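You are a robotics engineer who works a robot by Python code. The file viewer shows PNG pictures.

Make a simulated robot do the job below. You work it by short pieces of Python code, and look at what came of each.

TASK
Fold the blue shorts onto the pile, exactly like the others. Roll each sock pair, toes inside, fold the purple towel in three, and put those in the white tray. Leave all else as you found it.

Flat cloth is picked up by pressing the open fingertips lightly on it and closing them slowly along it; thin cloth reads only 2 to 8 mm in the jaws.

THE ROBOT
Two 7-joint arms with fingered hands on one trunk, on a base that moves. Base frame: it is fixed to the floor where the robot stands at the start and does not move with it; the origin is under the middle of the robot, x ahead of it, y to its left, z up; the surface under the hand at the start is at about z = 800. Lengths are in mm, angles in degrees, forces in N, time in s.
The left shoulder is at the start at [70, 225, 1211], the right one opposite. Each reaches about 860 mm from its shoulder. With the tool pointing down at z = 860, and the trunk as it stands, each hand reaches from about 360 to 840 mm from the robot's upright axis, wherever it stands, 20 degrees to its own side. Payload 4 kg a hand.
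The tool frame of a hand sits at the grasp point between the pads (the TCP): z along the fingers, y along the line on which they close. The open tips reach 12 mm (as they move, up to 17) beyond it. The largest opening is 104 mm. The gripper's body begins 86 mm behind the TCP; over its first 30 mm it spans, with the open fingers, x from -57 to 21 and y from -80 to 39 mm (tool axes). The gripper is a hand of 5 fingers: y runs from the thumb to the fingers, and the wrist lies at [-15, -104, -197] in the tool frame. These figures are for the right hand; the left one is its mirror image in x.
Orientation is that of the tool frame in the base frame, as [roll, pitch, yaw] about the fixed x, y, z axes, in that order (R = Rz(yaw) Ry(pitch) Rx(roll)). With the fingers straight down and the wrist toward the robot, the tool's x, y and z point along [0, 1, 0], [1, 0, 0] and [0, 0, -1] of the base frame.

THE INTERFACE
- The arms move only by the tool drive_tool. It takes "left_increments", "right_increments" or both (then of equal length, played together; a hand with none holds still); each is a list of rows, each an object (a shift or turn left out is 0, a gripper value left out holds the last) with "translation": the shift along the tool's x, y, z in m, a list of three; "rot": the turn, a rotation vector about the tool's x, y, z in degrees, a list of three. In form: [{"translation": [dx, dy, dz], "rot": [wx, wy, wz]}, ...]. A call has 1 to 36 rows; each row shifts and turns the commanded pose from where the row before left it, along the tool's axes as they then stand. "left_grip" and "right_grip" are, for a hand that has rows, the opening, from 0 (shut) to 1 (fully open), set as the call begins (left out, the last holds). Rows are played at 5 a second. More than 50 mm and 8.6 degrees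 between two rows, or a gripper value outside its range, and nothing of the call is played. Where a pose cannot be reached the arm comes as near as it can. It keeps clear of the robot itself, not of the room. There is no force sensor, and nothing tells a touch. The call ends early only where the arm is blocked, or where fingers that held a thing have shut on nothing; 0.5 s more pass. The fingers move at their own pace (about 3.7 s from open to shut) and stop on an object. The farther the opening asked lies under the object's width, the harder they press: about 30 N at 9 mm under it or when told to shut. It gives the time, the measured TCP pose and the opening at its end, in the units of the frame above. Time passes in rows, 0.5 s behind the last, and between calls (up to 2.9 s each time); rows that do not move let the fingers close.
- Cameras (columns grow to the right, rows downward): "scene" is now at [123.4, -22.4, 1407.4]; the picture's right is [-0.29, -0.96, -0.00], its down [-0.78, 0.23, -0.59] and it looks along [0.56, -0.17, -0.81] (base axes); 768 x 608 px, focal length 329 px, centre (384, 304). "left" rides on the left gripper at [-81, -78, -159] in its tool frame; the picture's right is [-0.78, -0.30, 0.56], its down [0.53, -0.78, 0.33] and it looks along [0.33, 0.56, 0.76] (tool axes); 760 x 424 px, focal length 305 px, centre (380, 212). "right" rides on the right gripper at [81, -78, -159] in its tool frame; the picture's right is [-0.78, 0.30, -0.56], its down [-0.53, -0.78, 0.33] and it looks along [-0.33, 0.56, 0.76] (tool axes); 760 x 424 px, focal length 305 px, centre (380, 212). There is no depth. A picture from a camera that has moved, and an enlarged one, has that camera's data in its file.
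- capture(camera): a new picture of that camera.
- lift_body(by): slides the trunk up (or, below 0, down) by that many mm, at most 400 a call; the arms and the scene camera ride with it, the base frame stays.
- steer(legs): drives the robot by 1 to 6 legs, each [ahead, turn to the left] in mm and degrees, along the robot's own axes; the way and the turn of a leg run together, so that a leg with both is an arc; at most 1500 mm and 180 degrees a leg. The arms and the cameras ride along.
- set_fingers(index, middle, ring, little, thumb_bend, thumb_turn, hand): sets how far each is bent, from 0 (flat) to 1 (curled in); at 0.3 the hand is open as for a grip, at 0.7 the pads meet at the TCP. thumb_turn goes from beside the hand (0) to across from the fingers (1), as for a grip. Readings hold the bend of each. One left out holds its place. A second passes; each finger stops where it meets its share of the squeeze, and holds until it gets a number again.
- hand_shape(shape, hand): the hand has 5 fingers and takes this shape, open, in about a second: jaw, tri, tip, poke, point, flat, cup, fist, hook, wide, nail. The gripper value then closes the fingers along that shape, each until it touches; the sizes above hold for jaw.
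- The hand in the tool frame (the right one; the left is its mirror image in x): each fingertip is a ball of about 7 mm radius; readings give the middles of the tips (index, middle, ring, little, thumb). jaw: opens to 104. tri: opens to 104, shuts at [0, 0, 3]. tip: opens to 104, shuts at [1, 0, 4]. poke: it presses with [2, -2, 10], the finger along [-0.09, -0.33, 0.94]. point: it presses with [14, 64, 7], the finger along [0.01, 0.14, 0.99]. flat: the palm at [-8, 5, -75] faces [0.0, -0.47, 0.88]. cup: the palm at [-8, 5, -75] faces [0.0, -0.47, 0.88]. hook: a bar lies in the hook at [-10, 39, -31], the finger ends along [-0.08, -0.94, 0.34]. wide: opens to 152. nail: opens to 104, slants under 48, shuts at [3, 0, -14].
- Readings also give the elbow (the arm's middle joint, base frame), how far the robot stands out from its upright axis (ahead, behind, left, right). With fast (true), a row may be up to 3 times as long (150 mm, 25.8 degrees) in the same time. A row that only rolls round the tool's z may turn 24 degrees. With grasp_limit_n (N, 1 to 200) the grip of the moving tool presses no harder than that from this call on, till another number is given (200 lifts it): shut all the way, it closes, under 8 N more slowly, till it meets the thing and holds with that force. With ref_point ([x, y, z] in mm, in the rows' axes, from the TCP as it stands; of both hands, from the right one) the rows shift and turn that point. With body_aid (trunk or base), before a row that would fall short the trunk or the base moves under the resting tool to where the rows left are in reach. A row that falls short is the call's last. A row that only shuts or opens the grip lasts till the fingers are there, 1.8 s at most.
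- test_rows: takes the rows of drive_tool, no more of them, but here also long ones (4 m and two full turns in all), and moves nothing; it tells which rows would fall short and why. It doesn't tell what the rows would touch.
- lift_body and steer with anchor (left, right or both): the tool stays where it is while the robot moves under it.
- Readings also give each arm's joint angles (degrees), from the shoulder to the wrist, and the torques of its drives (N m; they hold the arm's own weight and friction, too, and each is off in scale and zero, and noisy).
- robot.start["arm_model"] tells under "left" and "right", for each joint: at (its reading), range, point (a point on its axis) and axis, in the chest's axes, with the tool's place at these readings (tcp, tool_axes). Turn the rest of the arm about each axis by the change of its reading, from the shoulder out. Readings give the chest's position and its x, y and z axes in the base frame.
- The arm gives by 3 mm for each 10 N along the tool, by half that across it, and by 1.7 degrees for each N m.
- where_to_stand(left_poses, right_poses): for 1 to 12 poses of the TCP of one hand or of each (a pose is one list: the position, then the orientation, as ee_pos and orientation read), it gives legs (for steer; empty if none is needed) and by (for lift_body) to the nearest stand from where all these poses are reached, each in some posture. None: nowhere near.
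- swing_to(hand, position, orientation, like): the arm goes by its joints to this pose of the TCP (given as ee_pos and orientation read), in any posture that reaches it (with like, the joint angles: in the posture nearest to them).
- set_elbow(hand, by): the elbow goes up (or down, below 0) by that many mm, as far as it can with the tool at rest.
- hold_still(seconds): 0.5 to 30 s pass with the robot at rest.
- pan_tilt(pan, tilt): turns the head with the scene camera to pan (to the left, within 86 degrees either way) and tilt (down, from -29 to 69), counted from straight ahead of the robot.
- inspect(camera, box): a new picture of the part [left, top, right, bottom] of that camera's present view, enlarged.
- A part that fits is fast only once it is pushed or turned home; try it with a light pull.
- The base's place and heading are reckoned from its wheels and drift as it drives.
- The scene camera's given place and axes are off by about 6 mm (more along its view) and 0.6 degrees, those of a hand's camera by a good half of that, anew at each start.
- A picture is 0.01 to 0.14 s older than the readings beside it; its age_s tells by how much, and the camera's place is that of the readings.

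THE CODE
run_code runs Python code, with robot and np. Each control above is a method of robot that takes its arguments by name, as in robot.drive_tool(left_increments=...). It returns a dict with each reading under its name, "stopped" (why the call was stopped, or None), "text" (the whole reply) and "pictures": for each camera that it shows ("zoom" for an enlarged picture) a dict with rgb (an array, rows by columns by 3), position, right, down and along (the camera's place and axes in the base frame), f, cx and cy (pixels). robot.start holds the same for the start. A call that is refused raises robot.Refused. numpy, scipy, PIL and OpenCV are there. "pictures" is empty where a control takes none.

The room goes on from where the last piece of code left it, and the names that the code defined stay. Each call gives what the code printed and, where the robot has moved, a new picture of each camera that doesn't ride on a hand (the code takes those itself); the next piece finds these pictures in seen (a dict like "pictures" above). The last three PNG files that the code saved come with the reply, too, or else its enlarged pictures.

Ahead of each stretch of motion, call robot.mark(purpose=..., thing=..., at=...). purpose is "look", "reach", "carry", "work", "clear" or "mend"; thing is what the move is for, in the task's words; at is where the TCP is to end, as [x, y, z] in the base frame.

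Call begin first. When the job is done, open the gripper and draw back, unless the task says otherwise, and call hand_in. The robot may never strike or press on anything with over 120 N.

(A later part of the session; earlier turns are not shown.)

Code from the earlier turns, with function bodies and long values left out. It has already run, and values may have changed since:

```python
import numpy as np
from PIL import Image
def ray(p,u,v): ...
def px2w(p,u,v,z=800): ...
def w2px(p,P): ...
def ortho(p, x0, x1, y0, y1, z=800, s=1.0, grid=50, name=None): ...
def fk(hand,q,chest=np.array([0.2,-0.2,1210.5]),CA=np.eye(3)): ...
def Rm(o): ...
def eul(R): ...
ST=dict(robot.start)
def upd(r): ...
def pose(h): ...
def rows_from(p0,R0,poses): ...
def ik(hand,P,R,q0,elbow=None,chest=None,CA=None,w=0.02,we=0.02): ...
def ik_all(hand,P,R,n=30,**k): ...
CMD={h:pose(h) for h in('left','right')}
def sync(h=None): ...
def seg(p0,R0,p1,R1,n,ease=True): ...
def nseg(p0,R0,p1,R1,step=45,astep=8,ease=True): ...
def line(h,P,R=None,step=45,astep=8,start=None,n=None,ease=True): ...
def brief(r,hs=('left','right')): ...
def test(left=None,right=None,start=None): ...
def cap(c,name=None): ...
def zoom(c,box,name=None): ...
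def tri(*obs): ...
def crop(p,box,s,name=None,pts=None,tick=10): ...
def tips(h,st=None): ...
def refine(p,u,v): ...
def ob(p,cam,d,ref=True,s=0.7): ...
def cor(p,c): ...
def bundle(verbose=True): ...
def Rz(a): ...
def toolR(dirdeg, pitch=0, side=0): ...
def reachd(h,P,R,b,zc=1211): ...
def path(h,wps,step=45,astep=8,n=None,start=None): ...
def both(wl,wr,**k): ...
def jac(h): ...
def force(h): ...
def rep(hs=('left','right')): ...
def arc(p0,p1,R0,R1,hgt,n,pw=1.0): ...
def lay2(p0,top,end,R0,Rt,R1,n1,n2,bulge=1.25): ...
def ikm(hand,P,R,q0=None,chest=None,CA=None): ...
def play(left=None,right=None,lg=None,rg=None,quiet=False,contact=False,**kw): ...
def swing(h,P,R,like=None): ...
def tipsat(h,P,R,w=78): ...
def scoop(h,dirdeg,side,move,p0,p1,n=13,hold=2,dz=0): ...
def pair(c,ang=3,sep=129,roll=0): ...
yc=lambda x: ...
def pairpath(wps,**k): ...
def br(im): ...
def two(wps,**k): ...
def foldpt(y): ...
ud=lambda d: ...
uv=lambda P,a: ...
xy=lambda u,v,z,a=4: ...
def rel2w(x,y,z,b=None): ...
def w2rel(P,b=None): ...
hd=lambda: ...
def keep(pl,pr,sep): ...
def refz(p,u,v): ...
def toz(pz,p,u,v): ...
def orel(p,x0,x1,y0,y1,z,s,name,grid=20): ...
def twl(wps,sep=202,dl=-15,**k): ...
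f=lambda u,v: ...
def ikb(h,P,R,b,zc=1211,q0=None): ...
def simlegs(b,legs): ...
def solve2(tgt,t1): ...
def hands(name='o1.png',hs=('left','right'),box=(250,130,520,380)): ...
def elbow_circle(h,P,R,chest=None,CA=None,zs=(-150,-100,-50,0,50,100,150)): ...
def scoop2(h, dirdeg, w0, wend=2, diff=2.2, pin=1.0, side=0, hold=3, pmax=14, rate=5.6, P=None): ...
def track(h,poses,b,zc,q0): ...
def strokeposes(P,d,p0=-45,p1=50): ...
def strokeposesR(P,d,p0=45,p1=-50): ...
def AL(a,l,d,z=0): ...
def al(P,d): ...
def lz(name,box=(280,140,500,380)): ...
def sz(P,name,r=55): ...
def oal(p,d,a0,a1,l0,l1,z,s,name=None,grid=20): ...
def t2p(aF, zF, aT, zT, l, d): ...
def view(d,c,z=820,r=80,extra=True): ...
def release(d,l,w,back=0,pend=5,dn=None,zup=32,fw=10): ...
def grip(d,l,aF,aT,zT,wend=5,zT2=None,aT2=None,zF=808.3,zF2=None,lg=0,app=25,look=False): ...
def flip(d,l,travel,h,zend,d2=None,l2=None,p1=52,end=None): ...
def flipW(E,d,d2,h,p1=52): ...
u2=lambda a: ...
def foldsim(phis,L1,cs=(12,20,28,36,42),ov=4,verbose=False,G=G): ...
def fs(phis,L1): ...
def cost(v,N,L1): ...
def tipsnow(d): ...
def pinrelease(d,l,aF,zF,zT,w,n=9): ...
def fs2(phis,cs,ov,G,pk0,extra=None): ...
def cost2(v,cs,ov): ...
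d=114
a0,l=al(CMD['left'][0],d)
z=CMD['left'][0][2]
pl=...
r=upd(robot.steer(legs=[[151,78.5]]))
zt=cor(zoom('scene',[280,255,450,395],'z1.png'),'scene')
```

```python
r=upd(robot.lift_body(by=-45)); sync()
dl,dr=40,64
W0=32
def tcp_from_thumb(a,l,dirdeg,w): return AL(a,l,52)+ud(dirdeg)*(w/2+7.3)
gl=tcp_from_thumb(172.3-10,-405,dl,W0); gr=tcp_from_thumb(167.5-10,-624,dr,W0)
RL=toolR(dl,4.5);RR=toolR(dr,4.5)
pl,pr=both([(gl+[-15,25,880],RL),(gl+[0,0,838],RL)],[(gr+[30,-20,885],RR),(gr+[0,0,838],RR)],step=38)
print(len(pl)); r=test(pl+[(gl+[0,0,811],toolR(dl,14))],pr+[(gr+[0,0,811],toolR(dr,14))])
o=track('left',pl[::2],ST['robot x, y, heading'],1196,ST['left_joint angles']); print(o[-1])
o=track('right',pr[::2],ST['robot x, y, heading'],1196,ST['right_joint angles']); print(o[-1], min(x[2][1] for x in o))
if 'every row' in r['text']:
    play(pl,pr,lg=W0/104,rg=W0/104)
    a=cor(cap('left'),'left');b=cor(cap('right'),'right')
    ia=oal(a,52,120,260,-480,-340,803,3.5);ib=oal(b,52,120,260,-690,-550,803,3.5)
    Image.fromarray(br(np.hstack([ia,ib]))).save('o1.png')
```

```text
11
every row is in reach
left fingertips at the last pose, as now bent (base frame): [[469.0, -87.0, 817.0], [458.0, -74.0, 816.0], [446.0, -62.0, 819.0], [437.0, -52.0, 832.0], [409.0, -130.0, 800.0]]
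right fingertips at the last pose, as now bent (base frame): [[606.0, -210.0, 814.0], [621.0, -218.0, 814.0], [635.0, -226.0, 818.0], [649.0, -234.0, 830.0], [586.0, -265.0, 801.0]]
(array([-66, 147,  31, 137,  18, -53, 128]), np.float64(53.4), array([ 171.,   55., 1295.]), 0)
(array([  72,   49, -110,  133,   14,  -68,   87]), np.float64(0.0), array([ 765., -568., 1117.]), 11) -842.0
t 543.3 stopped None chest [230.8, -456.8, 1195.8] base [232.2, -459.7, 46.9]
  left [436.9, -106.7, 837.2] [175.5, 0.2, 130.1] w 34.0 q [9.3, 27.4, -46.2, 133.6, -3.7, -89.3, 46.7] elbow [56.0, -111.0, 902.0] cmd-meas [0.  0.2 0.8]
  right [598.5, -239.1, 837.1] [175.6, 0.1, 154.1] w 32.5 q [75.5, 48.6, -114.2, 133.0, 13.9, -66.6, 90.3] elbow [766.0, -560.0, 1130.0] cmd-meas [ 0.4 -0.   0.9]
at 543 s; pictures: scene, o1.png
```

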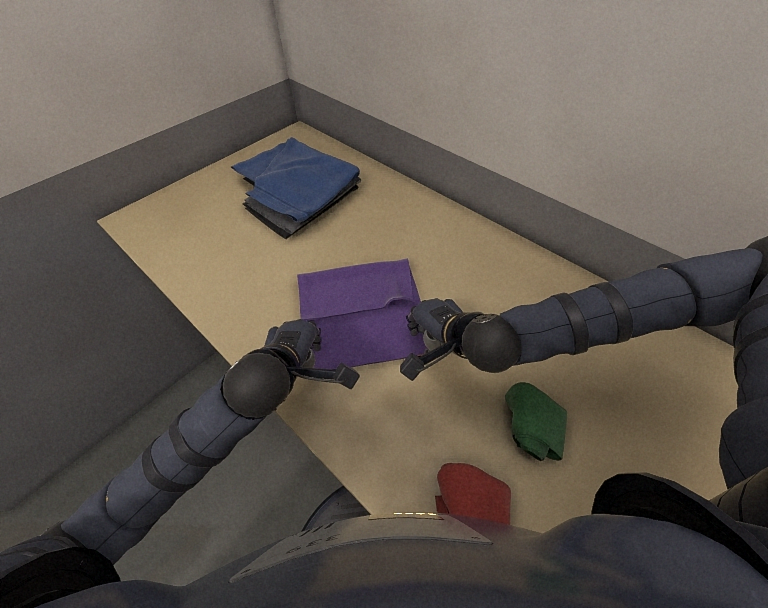

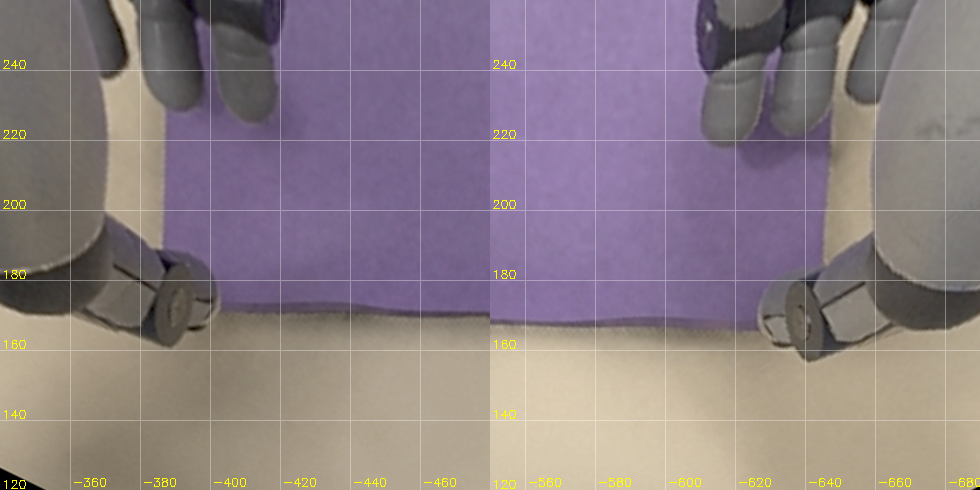

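```python
gl2=gl-1.5*ud(52);gr2=gr-1.5*ud(52)
pl,pr=both([(gl2+[0,0,811.5],toolR(dl,4.3))],[(gr2+[0,0,811.5],toolR(dr,4.3))],step=13)
play(pl,pr,contact=True,quiet=True); rep()
sl=scoop2('left',dl,33,diff=2.4,pmax=13); sr=scoop2('right',dr,32,diff=2.4,pmax=13)
play(sl,sr,lg=0,rg=0,contact=True,quiet=True,grasp_limit_n=14); rep()
hands('o1.png')
```

```text
left z [435.7, -108.4, 813.6] d [-0.3 -0.7  2.1] F [12.7  8.9  6.9] w 34.5 tips [[-5.8, 23.1, 4.0], [11.2, 23.2, 4.0], [0.5, -23.7, 1.6]]
right z [596.9, -240.3, 813.9] d [-1.1  0.   2.4] F [2.1 3.9 7.2] w 32.8 tips [[5.5, 23.5, 4.1], [-10.7, 23.5, 4.0], [-0.6, -23.7, 3.1]]
left z [447.8, -99.4, 814.9] d [-0.1 -1.7  3.4] F [16.7  8.5  7.2] w 0.0 tips [[-6.4, 1.4, 2.0], [12.0, 2.4, 5.3], [0.2, -6.8, 3.9]]
right z [602.3, -227.1, 815.5] d [-2.3 -0.3  4. ] F [0.9 8.  6.7] w 0.0 tips [[5.6, 1.0, 3.9], [-11.6, 2.6, 5.4], [-0.6, -12.6, 3.0]]
at 547 s; pictures: scene, o1.png
```

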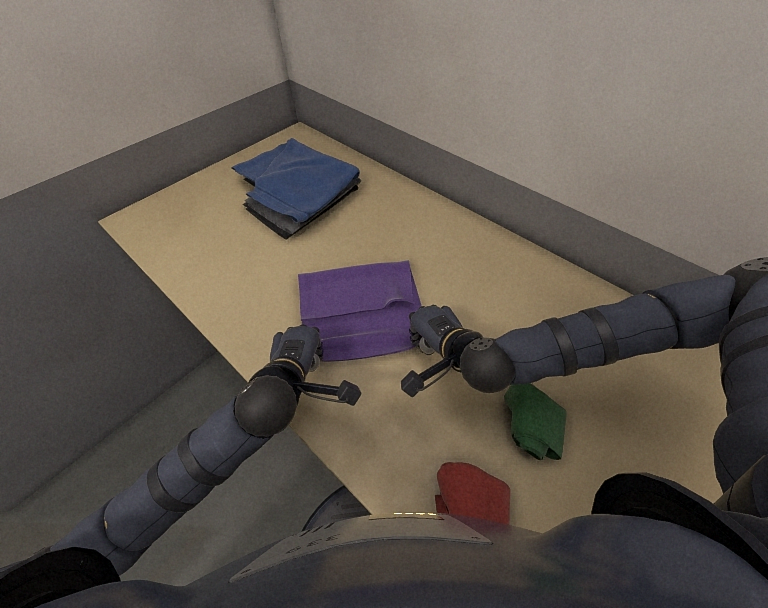

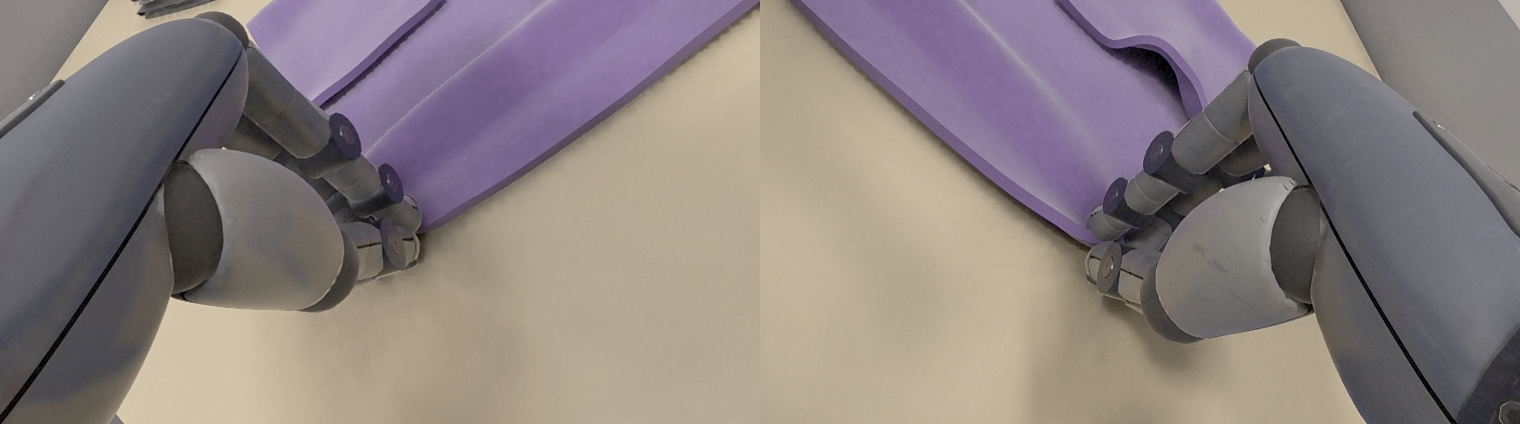

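```python
pl=line('left',CMD['left'][0]+[0,0,22],n=3);pr=line('right',CMD['right'][0]+[0,0,22],n=3)
play(pl,pr,quiet=True); rep()
hands('o1.png'); zt=cor(zoom('scene',[270,245,460,395],'z1.png'),'scene'); oal(zt,52,140,460,-680,-340,803,2.6,'o2.png')
```

```text
left z [448.1, -97.9, 833.4] d [ 0.2 -0.2 -0.1] F [16.3  8.1  1.2] w 0.0 tips [[-7.6, 1.2, 4.2], [11.8, 1.8, 5.4], [0.1, -4.7, 3.2]]
right z [604.3, -226.5, 833.1] d [-0.3  0.3 -0.4] F [ 1.6  9.5 -1.9] w 0.0 tips [[4.1, 1.0, 2.7], [-10.0, 2.0, 5.2], [-0.9, -10.3, 3.2]]
at 548 s; pictures: scene, o1.png, z1.png, o2.png
```

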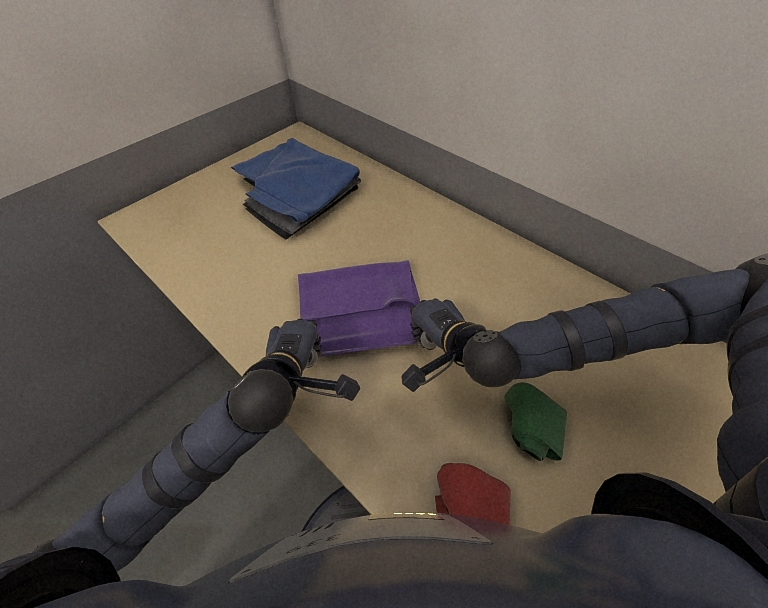

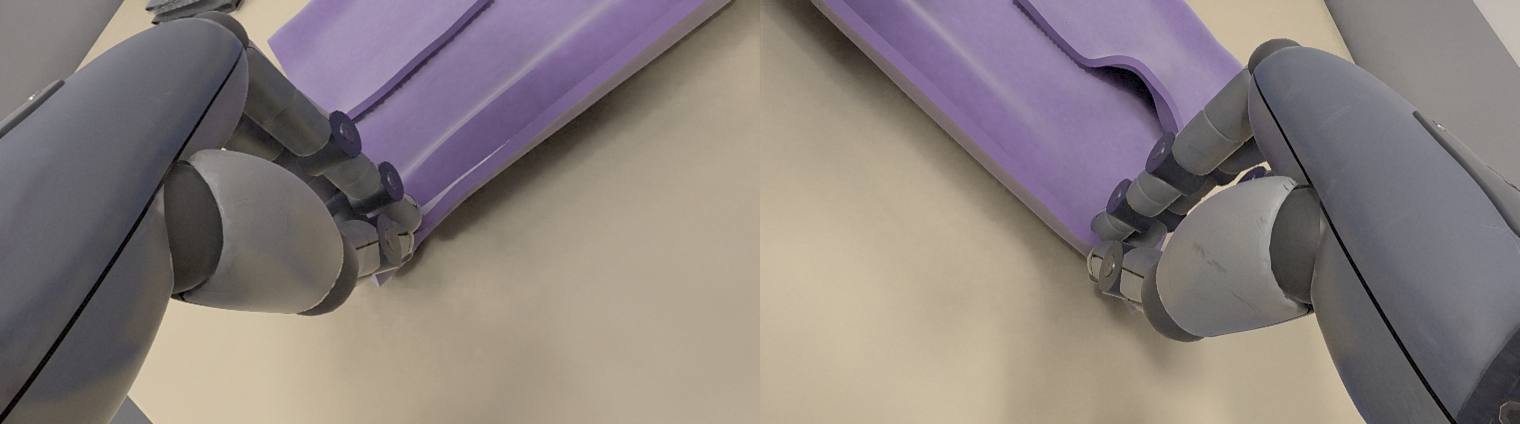

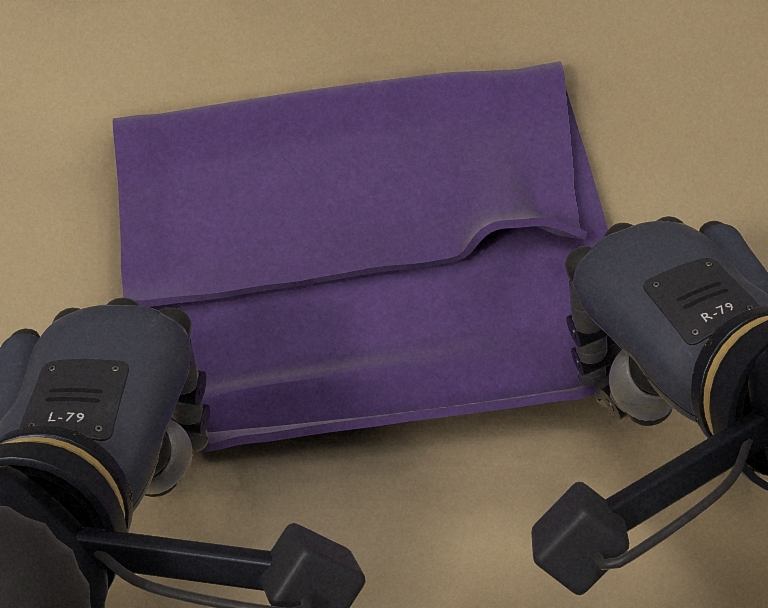

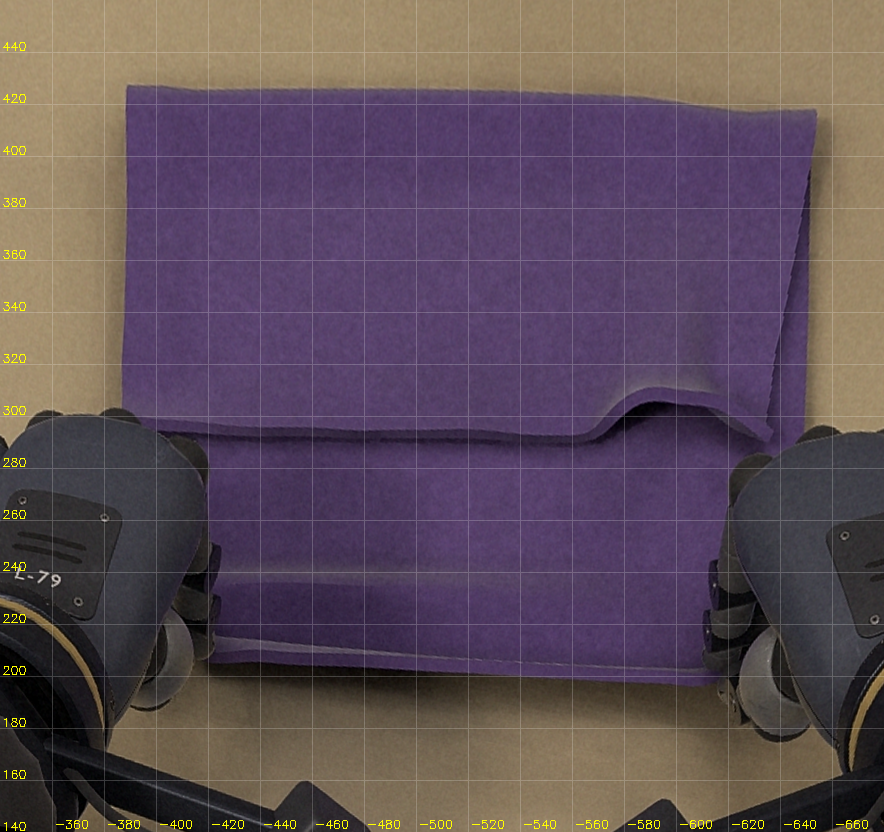

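```python
robot.mark(purpose='work',thing='fold the purple towel in three',at=[float(x) for x in AL(398,-620,52,830)])
aL,lL=al(CMD['left'][0],52);aR,lR=al(CMD['right'][0],52); print(aL,lL,aR,lR)
KF=[(0.06,858,5),(0.22,880,-8),(0.45,888,-22),(0.68,878,-34),(0.87,855,-42),(1,832,-45)]
wl=[(AL(aL+(403-aL)*s,lL+(-411-lL)*s,52,z),toolR(dl,p)) for s,z,p in KF]
wr=[(AL(aR+(396-aR)*s,lR+(-623-lR)*s,52,z),toolR(dr,p)) for s,z,p in KF]
pl,pr=both(wl,wr,step=18)
r=test(pl,pr)
if 'every row' in r['text']:
    play(pl,pr); rep()
    hands('o1.png',box=(150,0,610,424)); zt=cor(zoom('scene',[270,225,460,375],'z1.png'),'scene'); oal(zt,52,240,480,-690,-340,811,2.6,'o2.png')
```

```text
198.75212690847167 -413.0669736037292 193.4630531081047 -616.03698224168
right hand would fall short: row 17, 18 (row 17: the arm is stretched; short by 3.0 mm and 0.0 degrees; the last pose is in reach with the trunk moved by -100.0 mm; with body_aid the robot looks for a place from which the rows are in reach)
left fingertips at the last pose, as now bent (base frame): [[575.0, 58.0, 828.0], [563.0, 73.0, 827.0], [554.0, 86.0, 832.0], [551.0, 104.0, 840.0], [568.0, 61.0, 833.0]]
right fingertips at the last pose, as now bent (base frame): [[730.0, -71.0, 829.0], [742.0, -78.0, 827.0], [759.0, -84.0, 832.0], [777.0, -82.0, 839.0], [731.0, -81.0, 837.0]]
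at 548 s; pictures: scene
```

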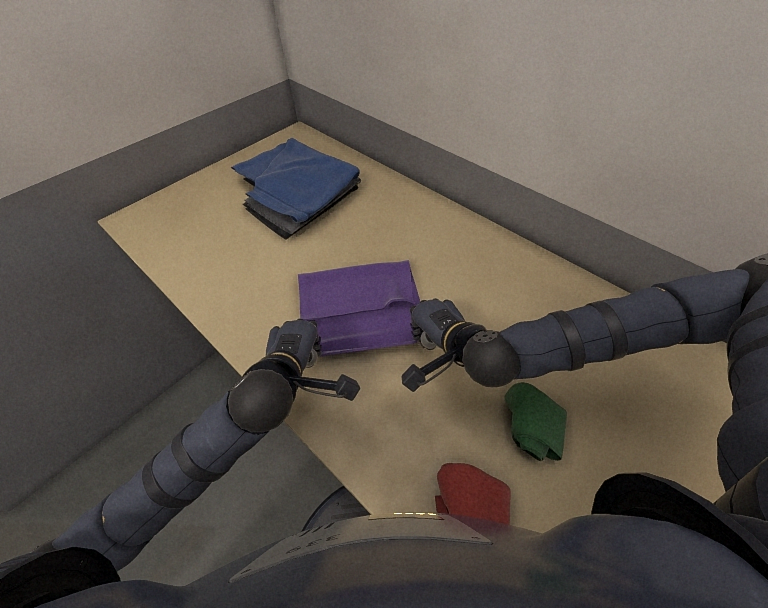

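```python
print(KF)
print(wl,wr)
rep()
```

```text
[(0.06, 858, 5), (0.22, 880, -8), (0.45, 888, -22), (0.68, 878, -34), (0.87, 855, -42), (1, 832, -45)]
[(array([455.3, -88. , 858. ]), array([[-0.6,  0.8,  0.1],
       [ 0.8,  0.6,  0.1],
       [ 0. ,  0.1, -1. ]])), (array([475.2, -62. , 880. ]), array([[-0.6,  0.8, -0.1],
       [ 0.8,  0.6, -0.1],
       [ 0. , -0.1, -1. ]])), (array([503.7, -24.7, 888. ]), array([[-0.6,  0.7, -0.3],
       [ 0.8,  0.6, -0.2],
       [ 0. , -0.4, -0.9]])), (array([532.3,  12.6, 878. ]), array([[-0.6,  0.6, -0.4],
       [ 0.8,  0.5, -0.4],
       [ 0. , -0.6, -0.8]])), (array([555.8,  43.4, 855. ]), array([[-0.6,  0.6, -0.5],
       [ 0.8,  0.5, -0.4],
       [ 0. , -0.7, -0.7]])), (array([572. ,  64.5, 832. ]), array([[-0.6,  0.5, -0.5],
       [ 0.8,  0.5, -0.5],
       [ 0. , -0.7, -0.7]]))] [(array([ 612.4, -217.5,  858. ]), array([[-0.9,  0.4,  0. ],
       [ 0.4,  0.9,  0.1],
       [-0. ,  0.1, -1. ]])), (array([ 633.2, -192.7,  880. ]), array([[-0.9,  0.4, -0.1],
       [ 0.4,  0.9, -0.1],
       [-0. , -0.1, -1. ]])), (array([ 663.1, -156.9,  888. ]), array([[-0.9,  0.4, -0.2],
       [ 0.4,  0.8, -0.3],
       [-0. , -0.4, -0.9]])), (array([ 693.1, -121.2,  878. ]), array([[-0.9,  0.4, -0.2],
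       [ 0.4,  0.7, -0.5],
       [-0. , -0.6, -0.8]])), (array([717.8, -91.7, 855. ]), array([[-0.9,  0.3, -0.3],
       [ 0.4,  0.7, -0.6],
       [-0. , -0.7, -0.7]])), (array([734.7, -71.5, 832. ]), array([[-0.9,  0.3, -0.3],
       [ 0.4,  0.6, -0.6],
       [-0. , -0.7, -0.7]]))]
left z [448.1, -97.9, 833.4] d [ 0.2 -0.2 -0.1] F [16.3  8.1  1.2] w 0.0 tips [[-7.6, 1.2, 4.2], [11.8, 1.8, 5.4], [0.1, -4.7, 3.2]]
right z [604.3, -226.5, 833.1] d [-0.3  0.3 -0.4] F [ 1.6  9.5 -1.9] w 0.0 tips [[4.1, 1.0, 2.7], [-10.0, 2.0, 5.2], [-0.9, -10.3, 3.2]]
at 548 s; pictures: none, as the robot has not moved
```

```python
p=cap('scene','o1.png')
hands('o2.png')
```

```text
at 548 s; pictures: o1.png, o2.png
```

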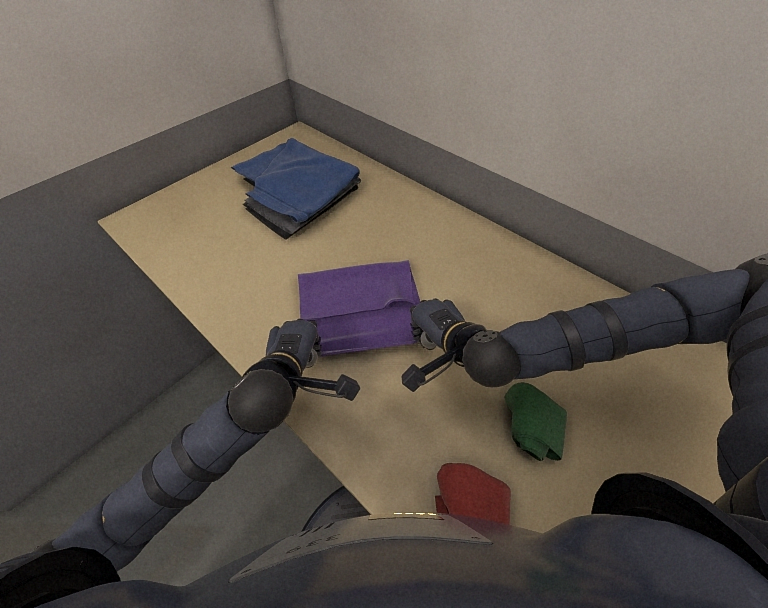

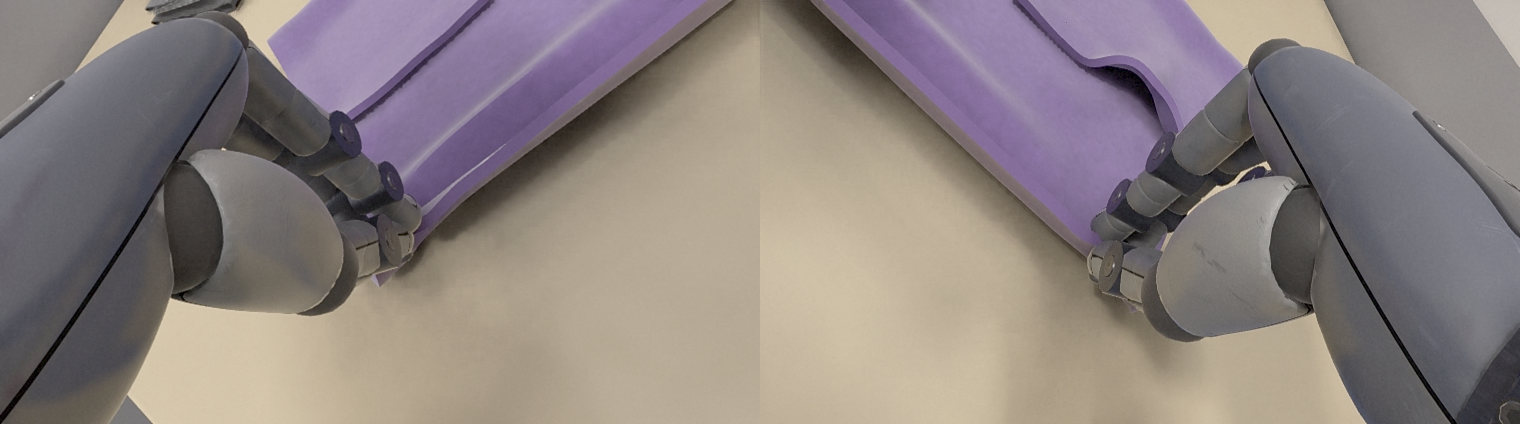

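```python
def mkfold(KF,El=(403,-411),Er=(396,-623)):
    out=[]
    for h,E,d in(('left',El,dl),('right',Er,dr)):
        a0,l0=al(CMD[h][0],52); W=[]
        for s,z,p in KF: W.append((AL(a0+(E[0]-a0)*s,l0+(E[1]-l0)*s,52,z),toolR(d,p)))
        out.append(W)
    return out
for pe in (-30,-35,-40):
    K=[(0.06, 858, 5), (0.22, 880, -6), (0.45, 888, pe*.5), (0.68, 878, pe*.75), (0.87, 855, pe*.93), (1, 832, pe)]
    wl,wr=mkfold(K)
    wl2=wl+[(wl[-1][0]+AL(10,0,52,14),toolR(dl,pe+8)),(wl[-1][0]+AL(10,0,52,45),toolR(dl,pe+25))]
    wr2=wr+[(wr[-1][0]+AL(10,0,52,14),toolR(dr,pe+8)),(wr[-1][0]+AL(10,0,52,45),toolR(dr,pe+25))]
    pl,pr=both(wl2,wr2,step=16,astep=8)
    print(pe,len(pl)); test(pl,pr)
    b=ST['robot x, y, heading']
    tr=track('right',pr,b,ST['chest position'][2],ST['right_joint angles'])
    print([ (t[0].tolist(),t[1],t[2].tolist(),t[3]) for t in tr[-9::2]])
```

```text
-30 24
every row is in reach
left fingertips at the last pose, as now bent (base frame): [[583.0, 68.0, 873.0], [571.0, 83.0, 872.0], [560.0, 94.0, 877.0], [552.0, 107.0, 889.0], [574.0, 69.0, 874.0]]
right fingertips at the last pose, as now bent (base frame): [[737.0, -61.0, 874.0], [750.0, -67.0, 872.0], [765.0, -77.0, 877.0], [780.0, -81.0, 889.0], [736.0, -74.0, 875.0]]
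[([84, 20, -102, 66, 86, -67, 31], np.float64(0.0), [728.0, -398.0, 1158.0], 43), ([81, 15, -101, 54, 88, -68, 24], np.float64(0.0), [710.0, -373.0, 1144.0], 38), ([82, 19, -101, 61, 83, -61, 29], np.float64(0.0), [723.0, -391.0, 1151.0], 42), ([84, 25, -102, 74, 73, -54, 39], np.float64(0.0), [742.0, -423.0, 1162.0], 45), ([85, 29, -102, 82, 63, -51, 48], np.float64(0.0), [752.0, -446.0, 1165.0], 45)]
-35 24
every row is in reach
left fingertips at the last pose, as now bent (base frame): [[582.0, 68.0, 873.0], [571.0, 83.0, 872.0], [560.0, 94.0, 877.0], [552.0, 108.0, 888.0], [574.0, 69.0, 875.0]]
right fingertips at the last pose, as now bent (base frame): [[737.0, -61.0, 873.0], [750.0, -67.0, 871.0], [765.0, -77.0, 877.0], [781.0, -80.0, 888.0], [736.0, -74.0, 876.0]]
[([83, 17, -101, 59, 89, -71, 26], np.float64(0.0), [717.0, -381.0, 1154.0], 40), ([80, 10, -100, 44, 91, -73, 18], np.float64(0.0), [693.0, -352.0, 1139.0], 33), ([82, 15, -100, 53, 87, -66, 23], np.float64(0.0), [710.0, -372.0, 1148.0], 38), ([84, 22, -101, 68, 79, -59, 34], np.float64(0.0), [734.0, -408.0, 1161.0], 45), ([85, 27, -102, 77, 71, -54, 42], np.float64(0.0), [746.0, -432.0, 1168.0], 45)]
-40 24
every row is in reach
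left fingertips at the last pose, as now bent (base frame): [[582.0, 68.0, 873.0], [571.0, 83.0, 871.0], [560.0, 94.0, 877.0], [554.0, 109.0, 888.0], [574.0, 69.0, 875.0]]
right fingertips at the last pose, as now bent (base frame): [[737.0, -62.0, 873.0], [750.0, -67.0, 871.0], [765.0, -77.0, 877.0], [781.0, -79.0, 888.0], [736.0, -74.0, 877.0]]
[([82, 13, -100, 51, 92, -76, 21], np.float64(0.0), [704.0, -363.0, 1150.0], 36), ([78, 4, -94, 31, 88, -80, 11], np.float64(0.0), [666.0, -328.0, 1126.0], 27), ([78, 10, -92, 43, 83, -74, 17], np.float64(0.0), [691.0, -354.0, 1129.0], 33), ([80, 19, -92, 61, 77, -68, 27], np.float64(0.0), [723.0, -395.0, 1138.0], 42), ([80, 25, -92, 72, 71, -63, 35], np.float64(0.0), [738.0, -422.0, 1143.0], 48)]
at 548 s; pictures: scene
```

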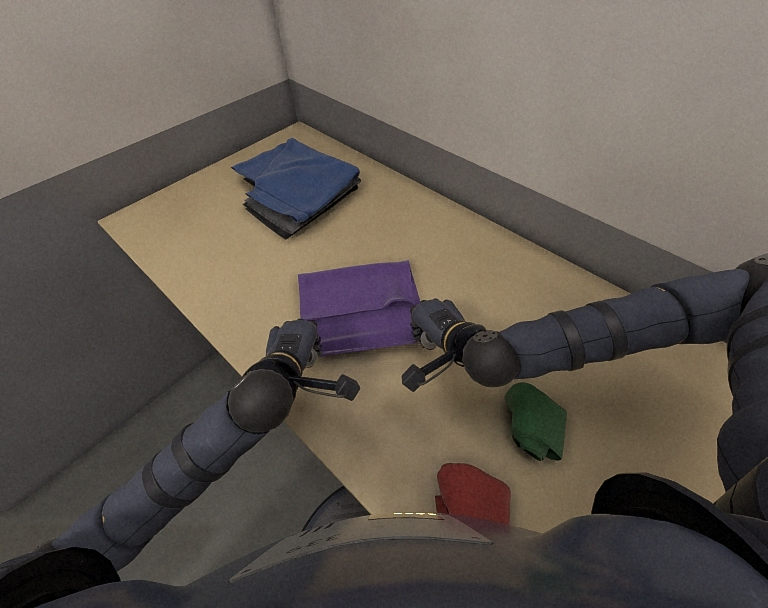

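```python
pe=-35
K=[(0.06, 858, 5), (0.22, 880, -6), (0.45, 888, pe*.5), (0.68, 878, pe*.75), (0.87, 855, pe*.93), (1, 832, pe)]
wl,wr=mkfold(K)
pl,pr=both(wl,wr,step=16,astep=8)
print(len(pl),[ (al(p[0],52).round().tolist(),round(p[0][2])) for p in pl])
k=len(pl)-3
r=test(pl,pr)
if 'every row' in r['text']:
    robot.mark(purpose='work',thing='purple towel',at=[float(x) for x in wl[-1][0]])
    play(pl[:k],pr[:k])
    rest=(pl[k:],pr[k:])
    p=cor(cap('scene'),'scene'); oal(p,52,200,480,-720,-320,810,2.2,'o1.png')
    hands('o2.png')
    sz(AL(340,-515,52,815),'o3.png',r=75)
```

```text
20 [([202.0, -413.0], 840), ([206.0, -413.0], 847), ([211.0, -413.0], 855), ([218.0, -413.0], 863), ([228.0, -413.0], 870), ([239.0, -413.0], 877), ([252.0, -413.0], 881), ([267.0, -412.0], 884), ([282.0, -412.0], 886), ([297.0, -412.0], 886), ([313.0, -412.0], 883), ([328.0, -412.0], 880), ([341.0, -412.0], 875), ([354.0, -411.0], 868), ([365.0, -411.0], 862), ([376.0, -411.0], 855), ([384.0, -411.0], 848), ([392.0, -411.0], 842), ([398.0, -411.0], 836), ([403.0, -411.0], 832)]
every row is in reach
left fingertips at the last pose, as now bent (base frame): [[575.0, 58.0, 828.0], [563.0, 73.0, 827.0], [554.0, 86.0, 832.0], [550.0, 103.0, 841.0], [568.0, 61.0, 832.0]]
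right fingertips at the last pose, as now bent (base frame): [[730.0, -71.0, 828.0], [743.0, -77.0, 826.0], [759.0, -85.0, 832.0], [776.0, -83.0, 841.0], [731.0, -82.0, 835.0]]
t 551.7 stopped None chest [231.0, -456.4, 1195.3] base [232.2, -459.7, 46.9]
  left [561.9, 49.3, 847.7] [-146.5, 0.0, 129.8] w 0.0 q [56.3, 10.0, -44.4, 60.7, 40.0, -97.9, 24.6] elbow [276.0, -18.0, 1026.0] cmd-meas [-1.3  0.3  0.5]
  right [722.2, -85.5, 847.5] [-146.4, -0.2, 154.0] w 0.0 q [83.7, 14.4, -103.9, 54.4, 92.8, -70.6, 23.2] elbow [709.0, -370.0, 1155.0] cmd-meas [ 0.6 -0.3  0.7]
at 552 s; pictures: scene, o1.png, o2.png, o3.png
```

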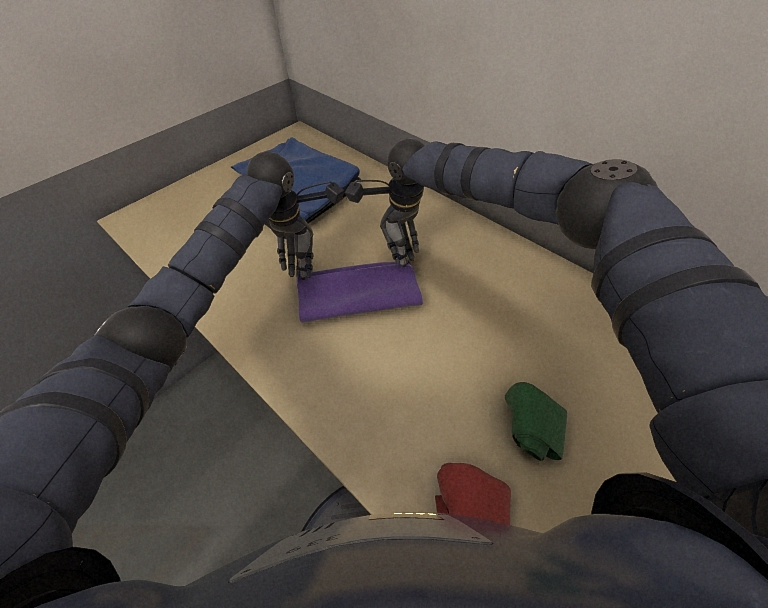

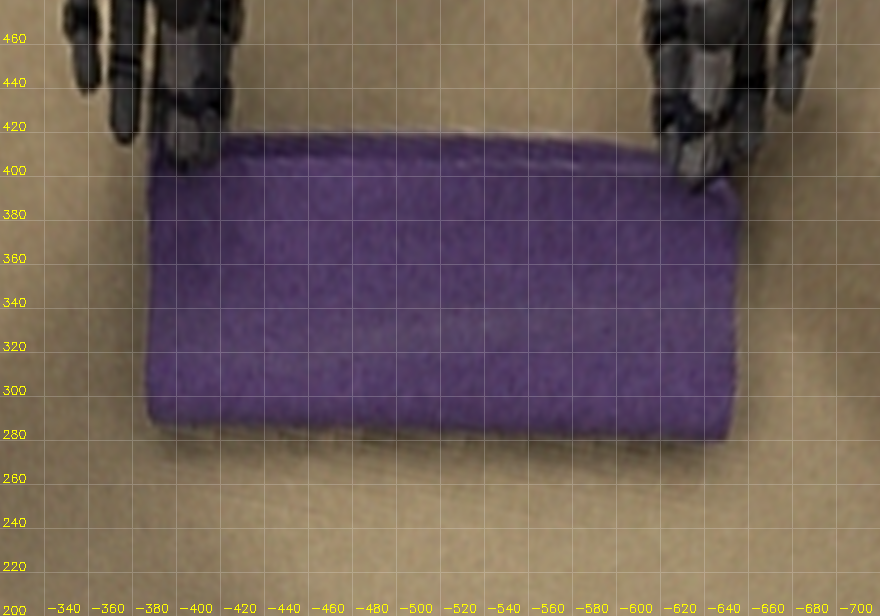

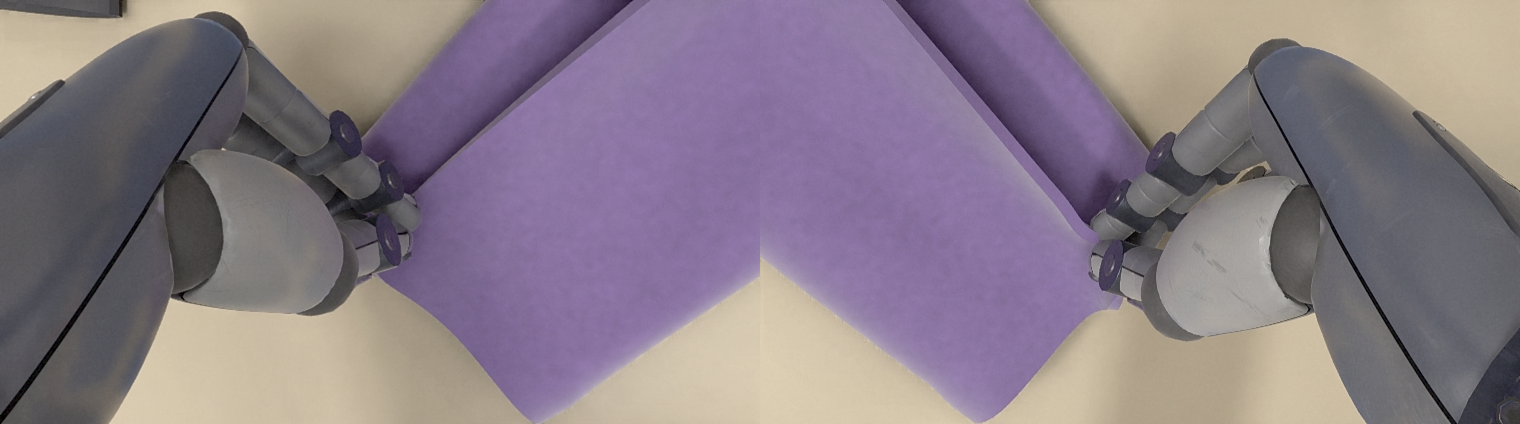

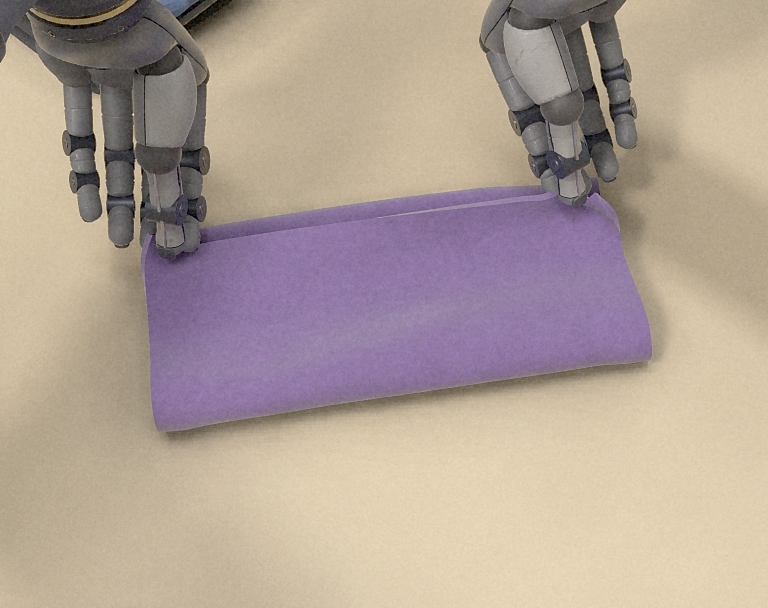

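```python
pl=line('left',AL(402,-411,52,831),toolR(dl,-35),n=3); pr=line('right',AL(396,-623,52,831),toolR(dr,-35),n=3)
play(pl,pr)
p=cor(cap('scene'),'scene'); oal(p,52,200,480,-720,-320,810,2.2,'o1.png')
hands('o2.png')
sz(AL(340,-515,52,815),'o3.png',r=75)
```

```text
t 553.1 stopped None chest [231.0, -456.7, 1195.3] base [232.2, -459.7, 46.9]
  left [571.4, 63.3, 830.7] [-145.0, 0.2, 130.1] w 0.0 q [58.8, 6.9, -44.6, 49.5, 39.8, -93.7, 20.4] elbow [295.0, -24.0, 1037.0] cmd-meas [-0.   0.4  0.3]
  right [733.7, -70.5, 830.0] [-145.1, 0.2, 154.0] w 0.0 q [80.5, 7.8, -102.8, 40.0, 94.0, -71.8, 15.5] elbow [683.0, -342.0, 1137.0] cmd-meas [ 1. -1.  1.]
at 553 s; pictures: scene, o1.png, o2.png, o3.png
```

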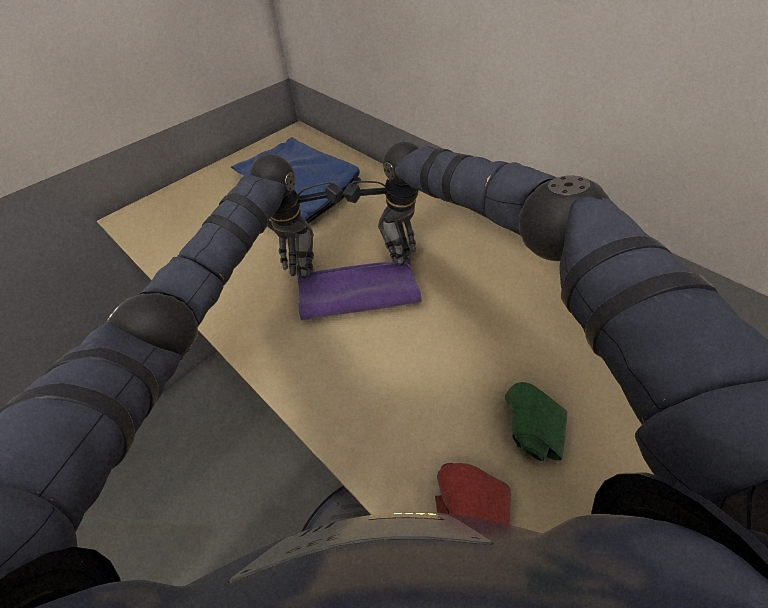

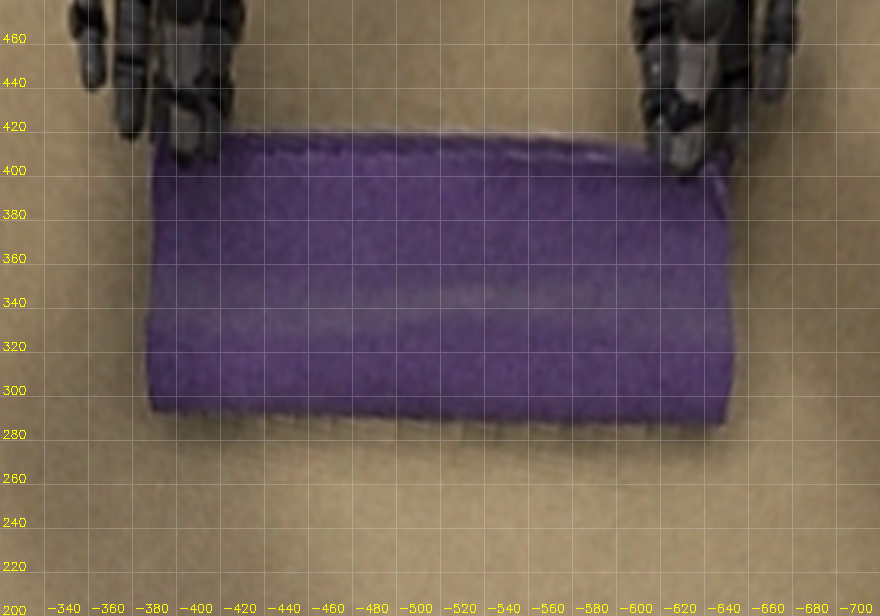

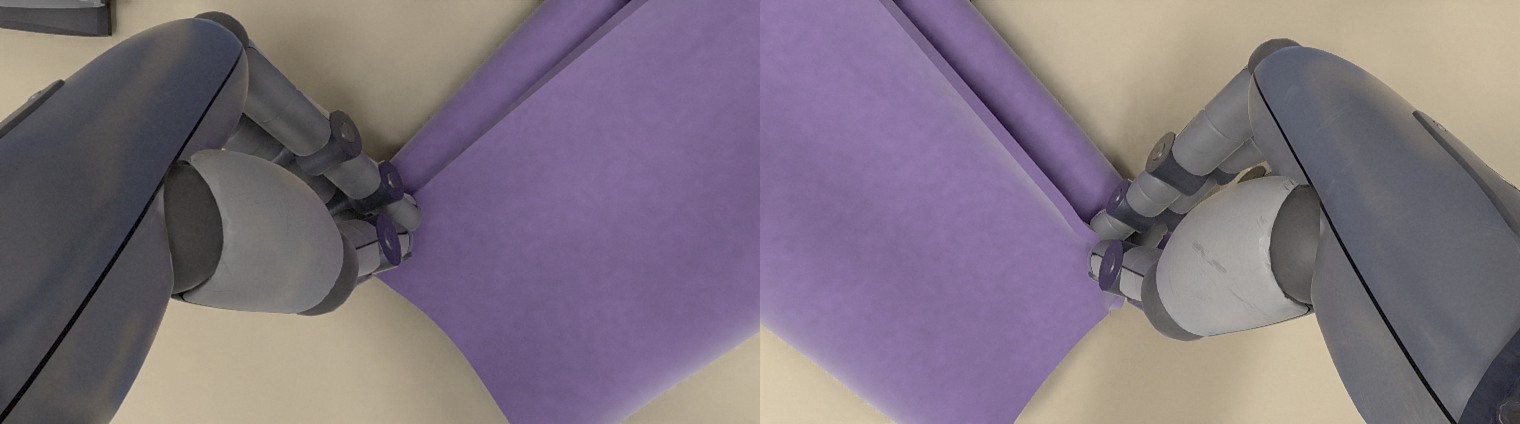

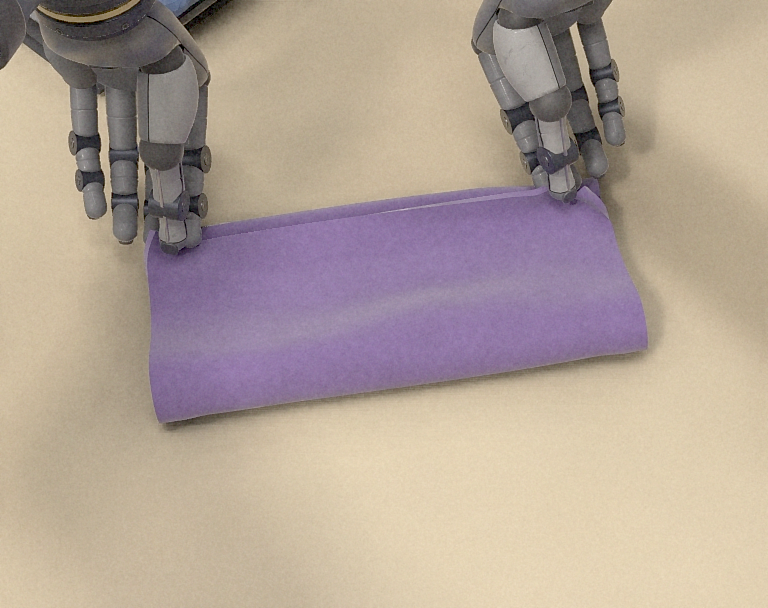

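```python
def relrows(h,d,a0,a1,l0,l1,n=10):
    out=[]
    for i in range(1,n+1):
        s=min(1,i/9); w=min(50,5.6*i); p=-35+23*s
        z=824.5+(7.3+w/2)*np.sin(np.radians(-p))+4*np.cos(np.radians(p))+min(i,3)*0.5
        ls=np.clip((i-5)/5,0,1)
        out.append((AL(a0+(a1-a0)*s,l0+(l1-l0)*ls,52,z),toolR(d,p)))
    return out
pl=relrows('left',dl,402,410,-411,-417); pr=relrows('right',dr,396,404,-623,-619)
print([round(p[0][2],1) for p in pl])
r=test(pl,pr)
if 'every row' in r['text']:
    robot.mark(purpose='clear',thing='purple towel',at=[float(x) for x in pl[-1][0]])
    play(pl,pr,lg=50/104,rg=50/104)
    p=cor(cap('scene'),'scene'); oal(p,52,240,480,-700,-340,812,2.4,'o1.png')
    hands('o2.png')
    sz(AL(360,-515,52,815),'o3.png',r=70)
```

```text
[np.float64(833.8), np.float64(835.4), np.float64(836.8), np.float64(837.4), np.float64(837.8), np.float64(837.9), np.float64(837.7), np.float64(837.3), np.float64(836.6), np.float64(836.6)]
every row is in reach
left fingertips at the last pose, as now bent (base frame): [[586.0, 61.0, 832.0], [574.0, 76.0, 831.0], [563.0, 88.0, 836.0], [556.0, 102.0, 848.0], [577.0, 63.0, 835.0]]
right fingertips at the last pose, as now bent (base frame): [[733.0, -61.0, 833.0], [746.0, -66.0, 831.0], [761.0, -76.0, 836.0], [776.0, -78.0, 847.0], [733.0, -73.0, 835.0]]
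t 555.6 stopped None chest [230.9, -456.7, 1194.9] base [232.2, -459.7, 46.9]
  left [581.5, 66.7, 835.9] [-168.0, 0.1, 130.1] w 49.0 q [47.5, 16.4, -44.7, 78.0, 29.5, -82.8, 31.0] elbow [226.0, -18.0, 989.0] cmd-meas [-0.5 -0.3  0.7]
  right [736.2, -62.6, 836.1] [-167.8, -0.1, 154.1] w 50.0 q [84.9, 23.5, -108.3, 72.9, 74.1, -49.1, 41.7] elbow [737.0, -414.0, 1161.0] cmd-meas [ 0.3 -0.1  0.5]
at 556 s; pictures: scene, o1.png, o2.png, o3.png
```

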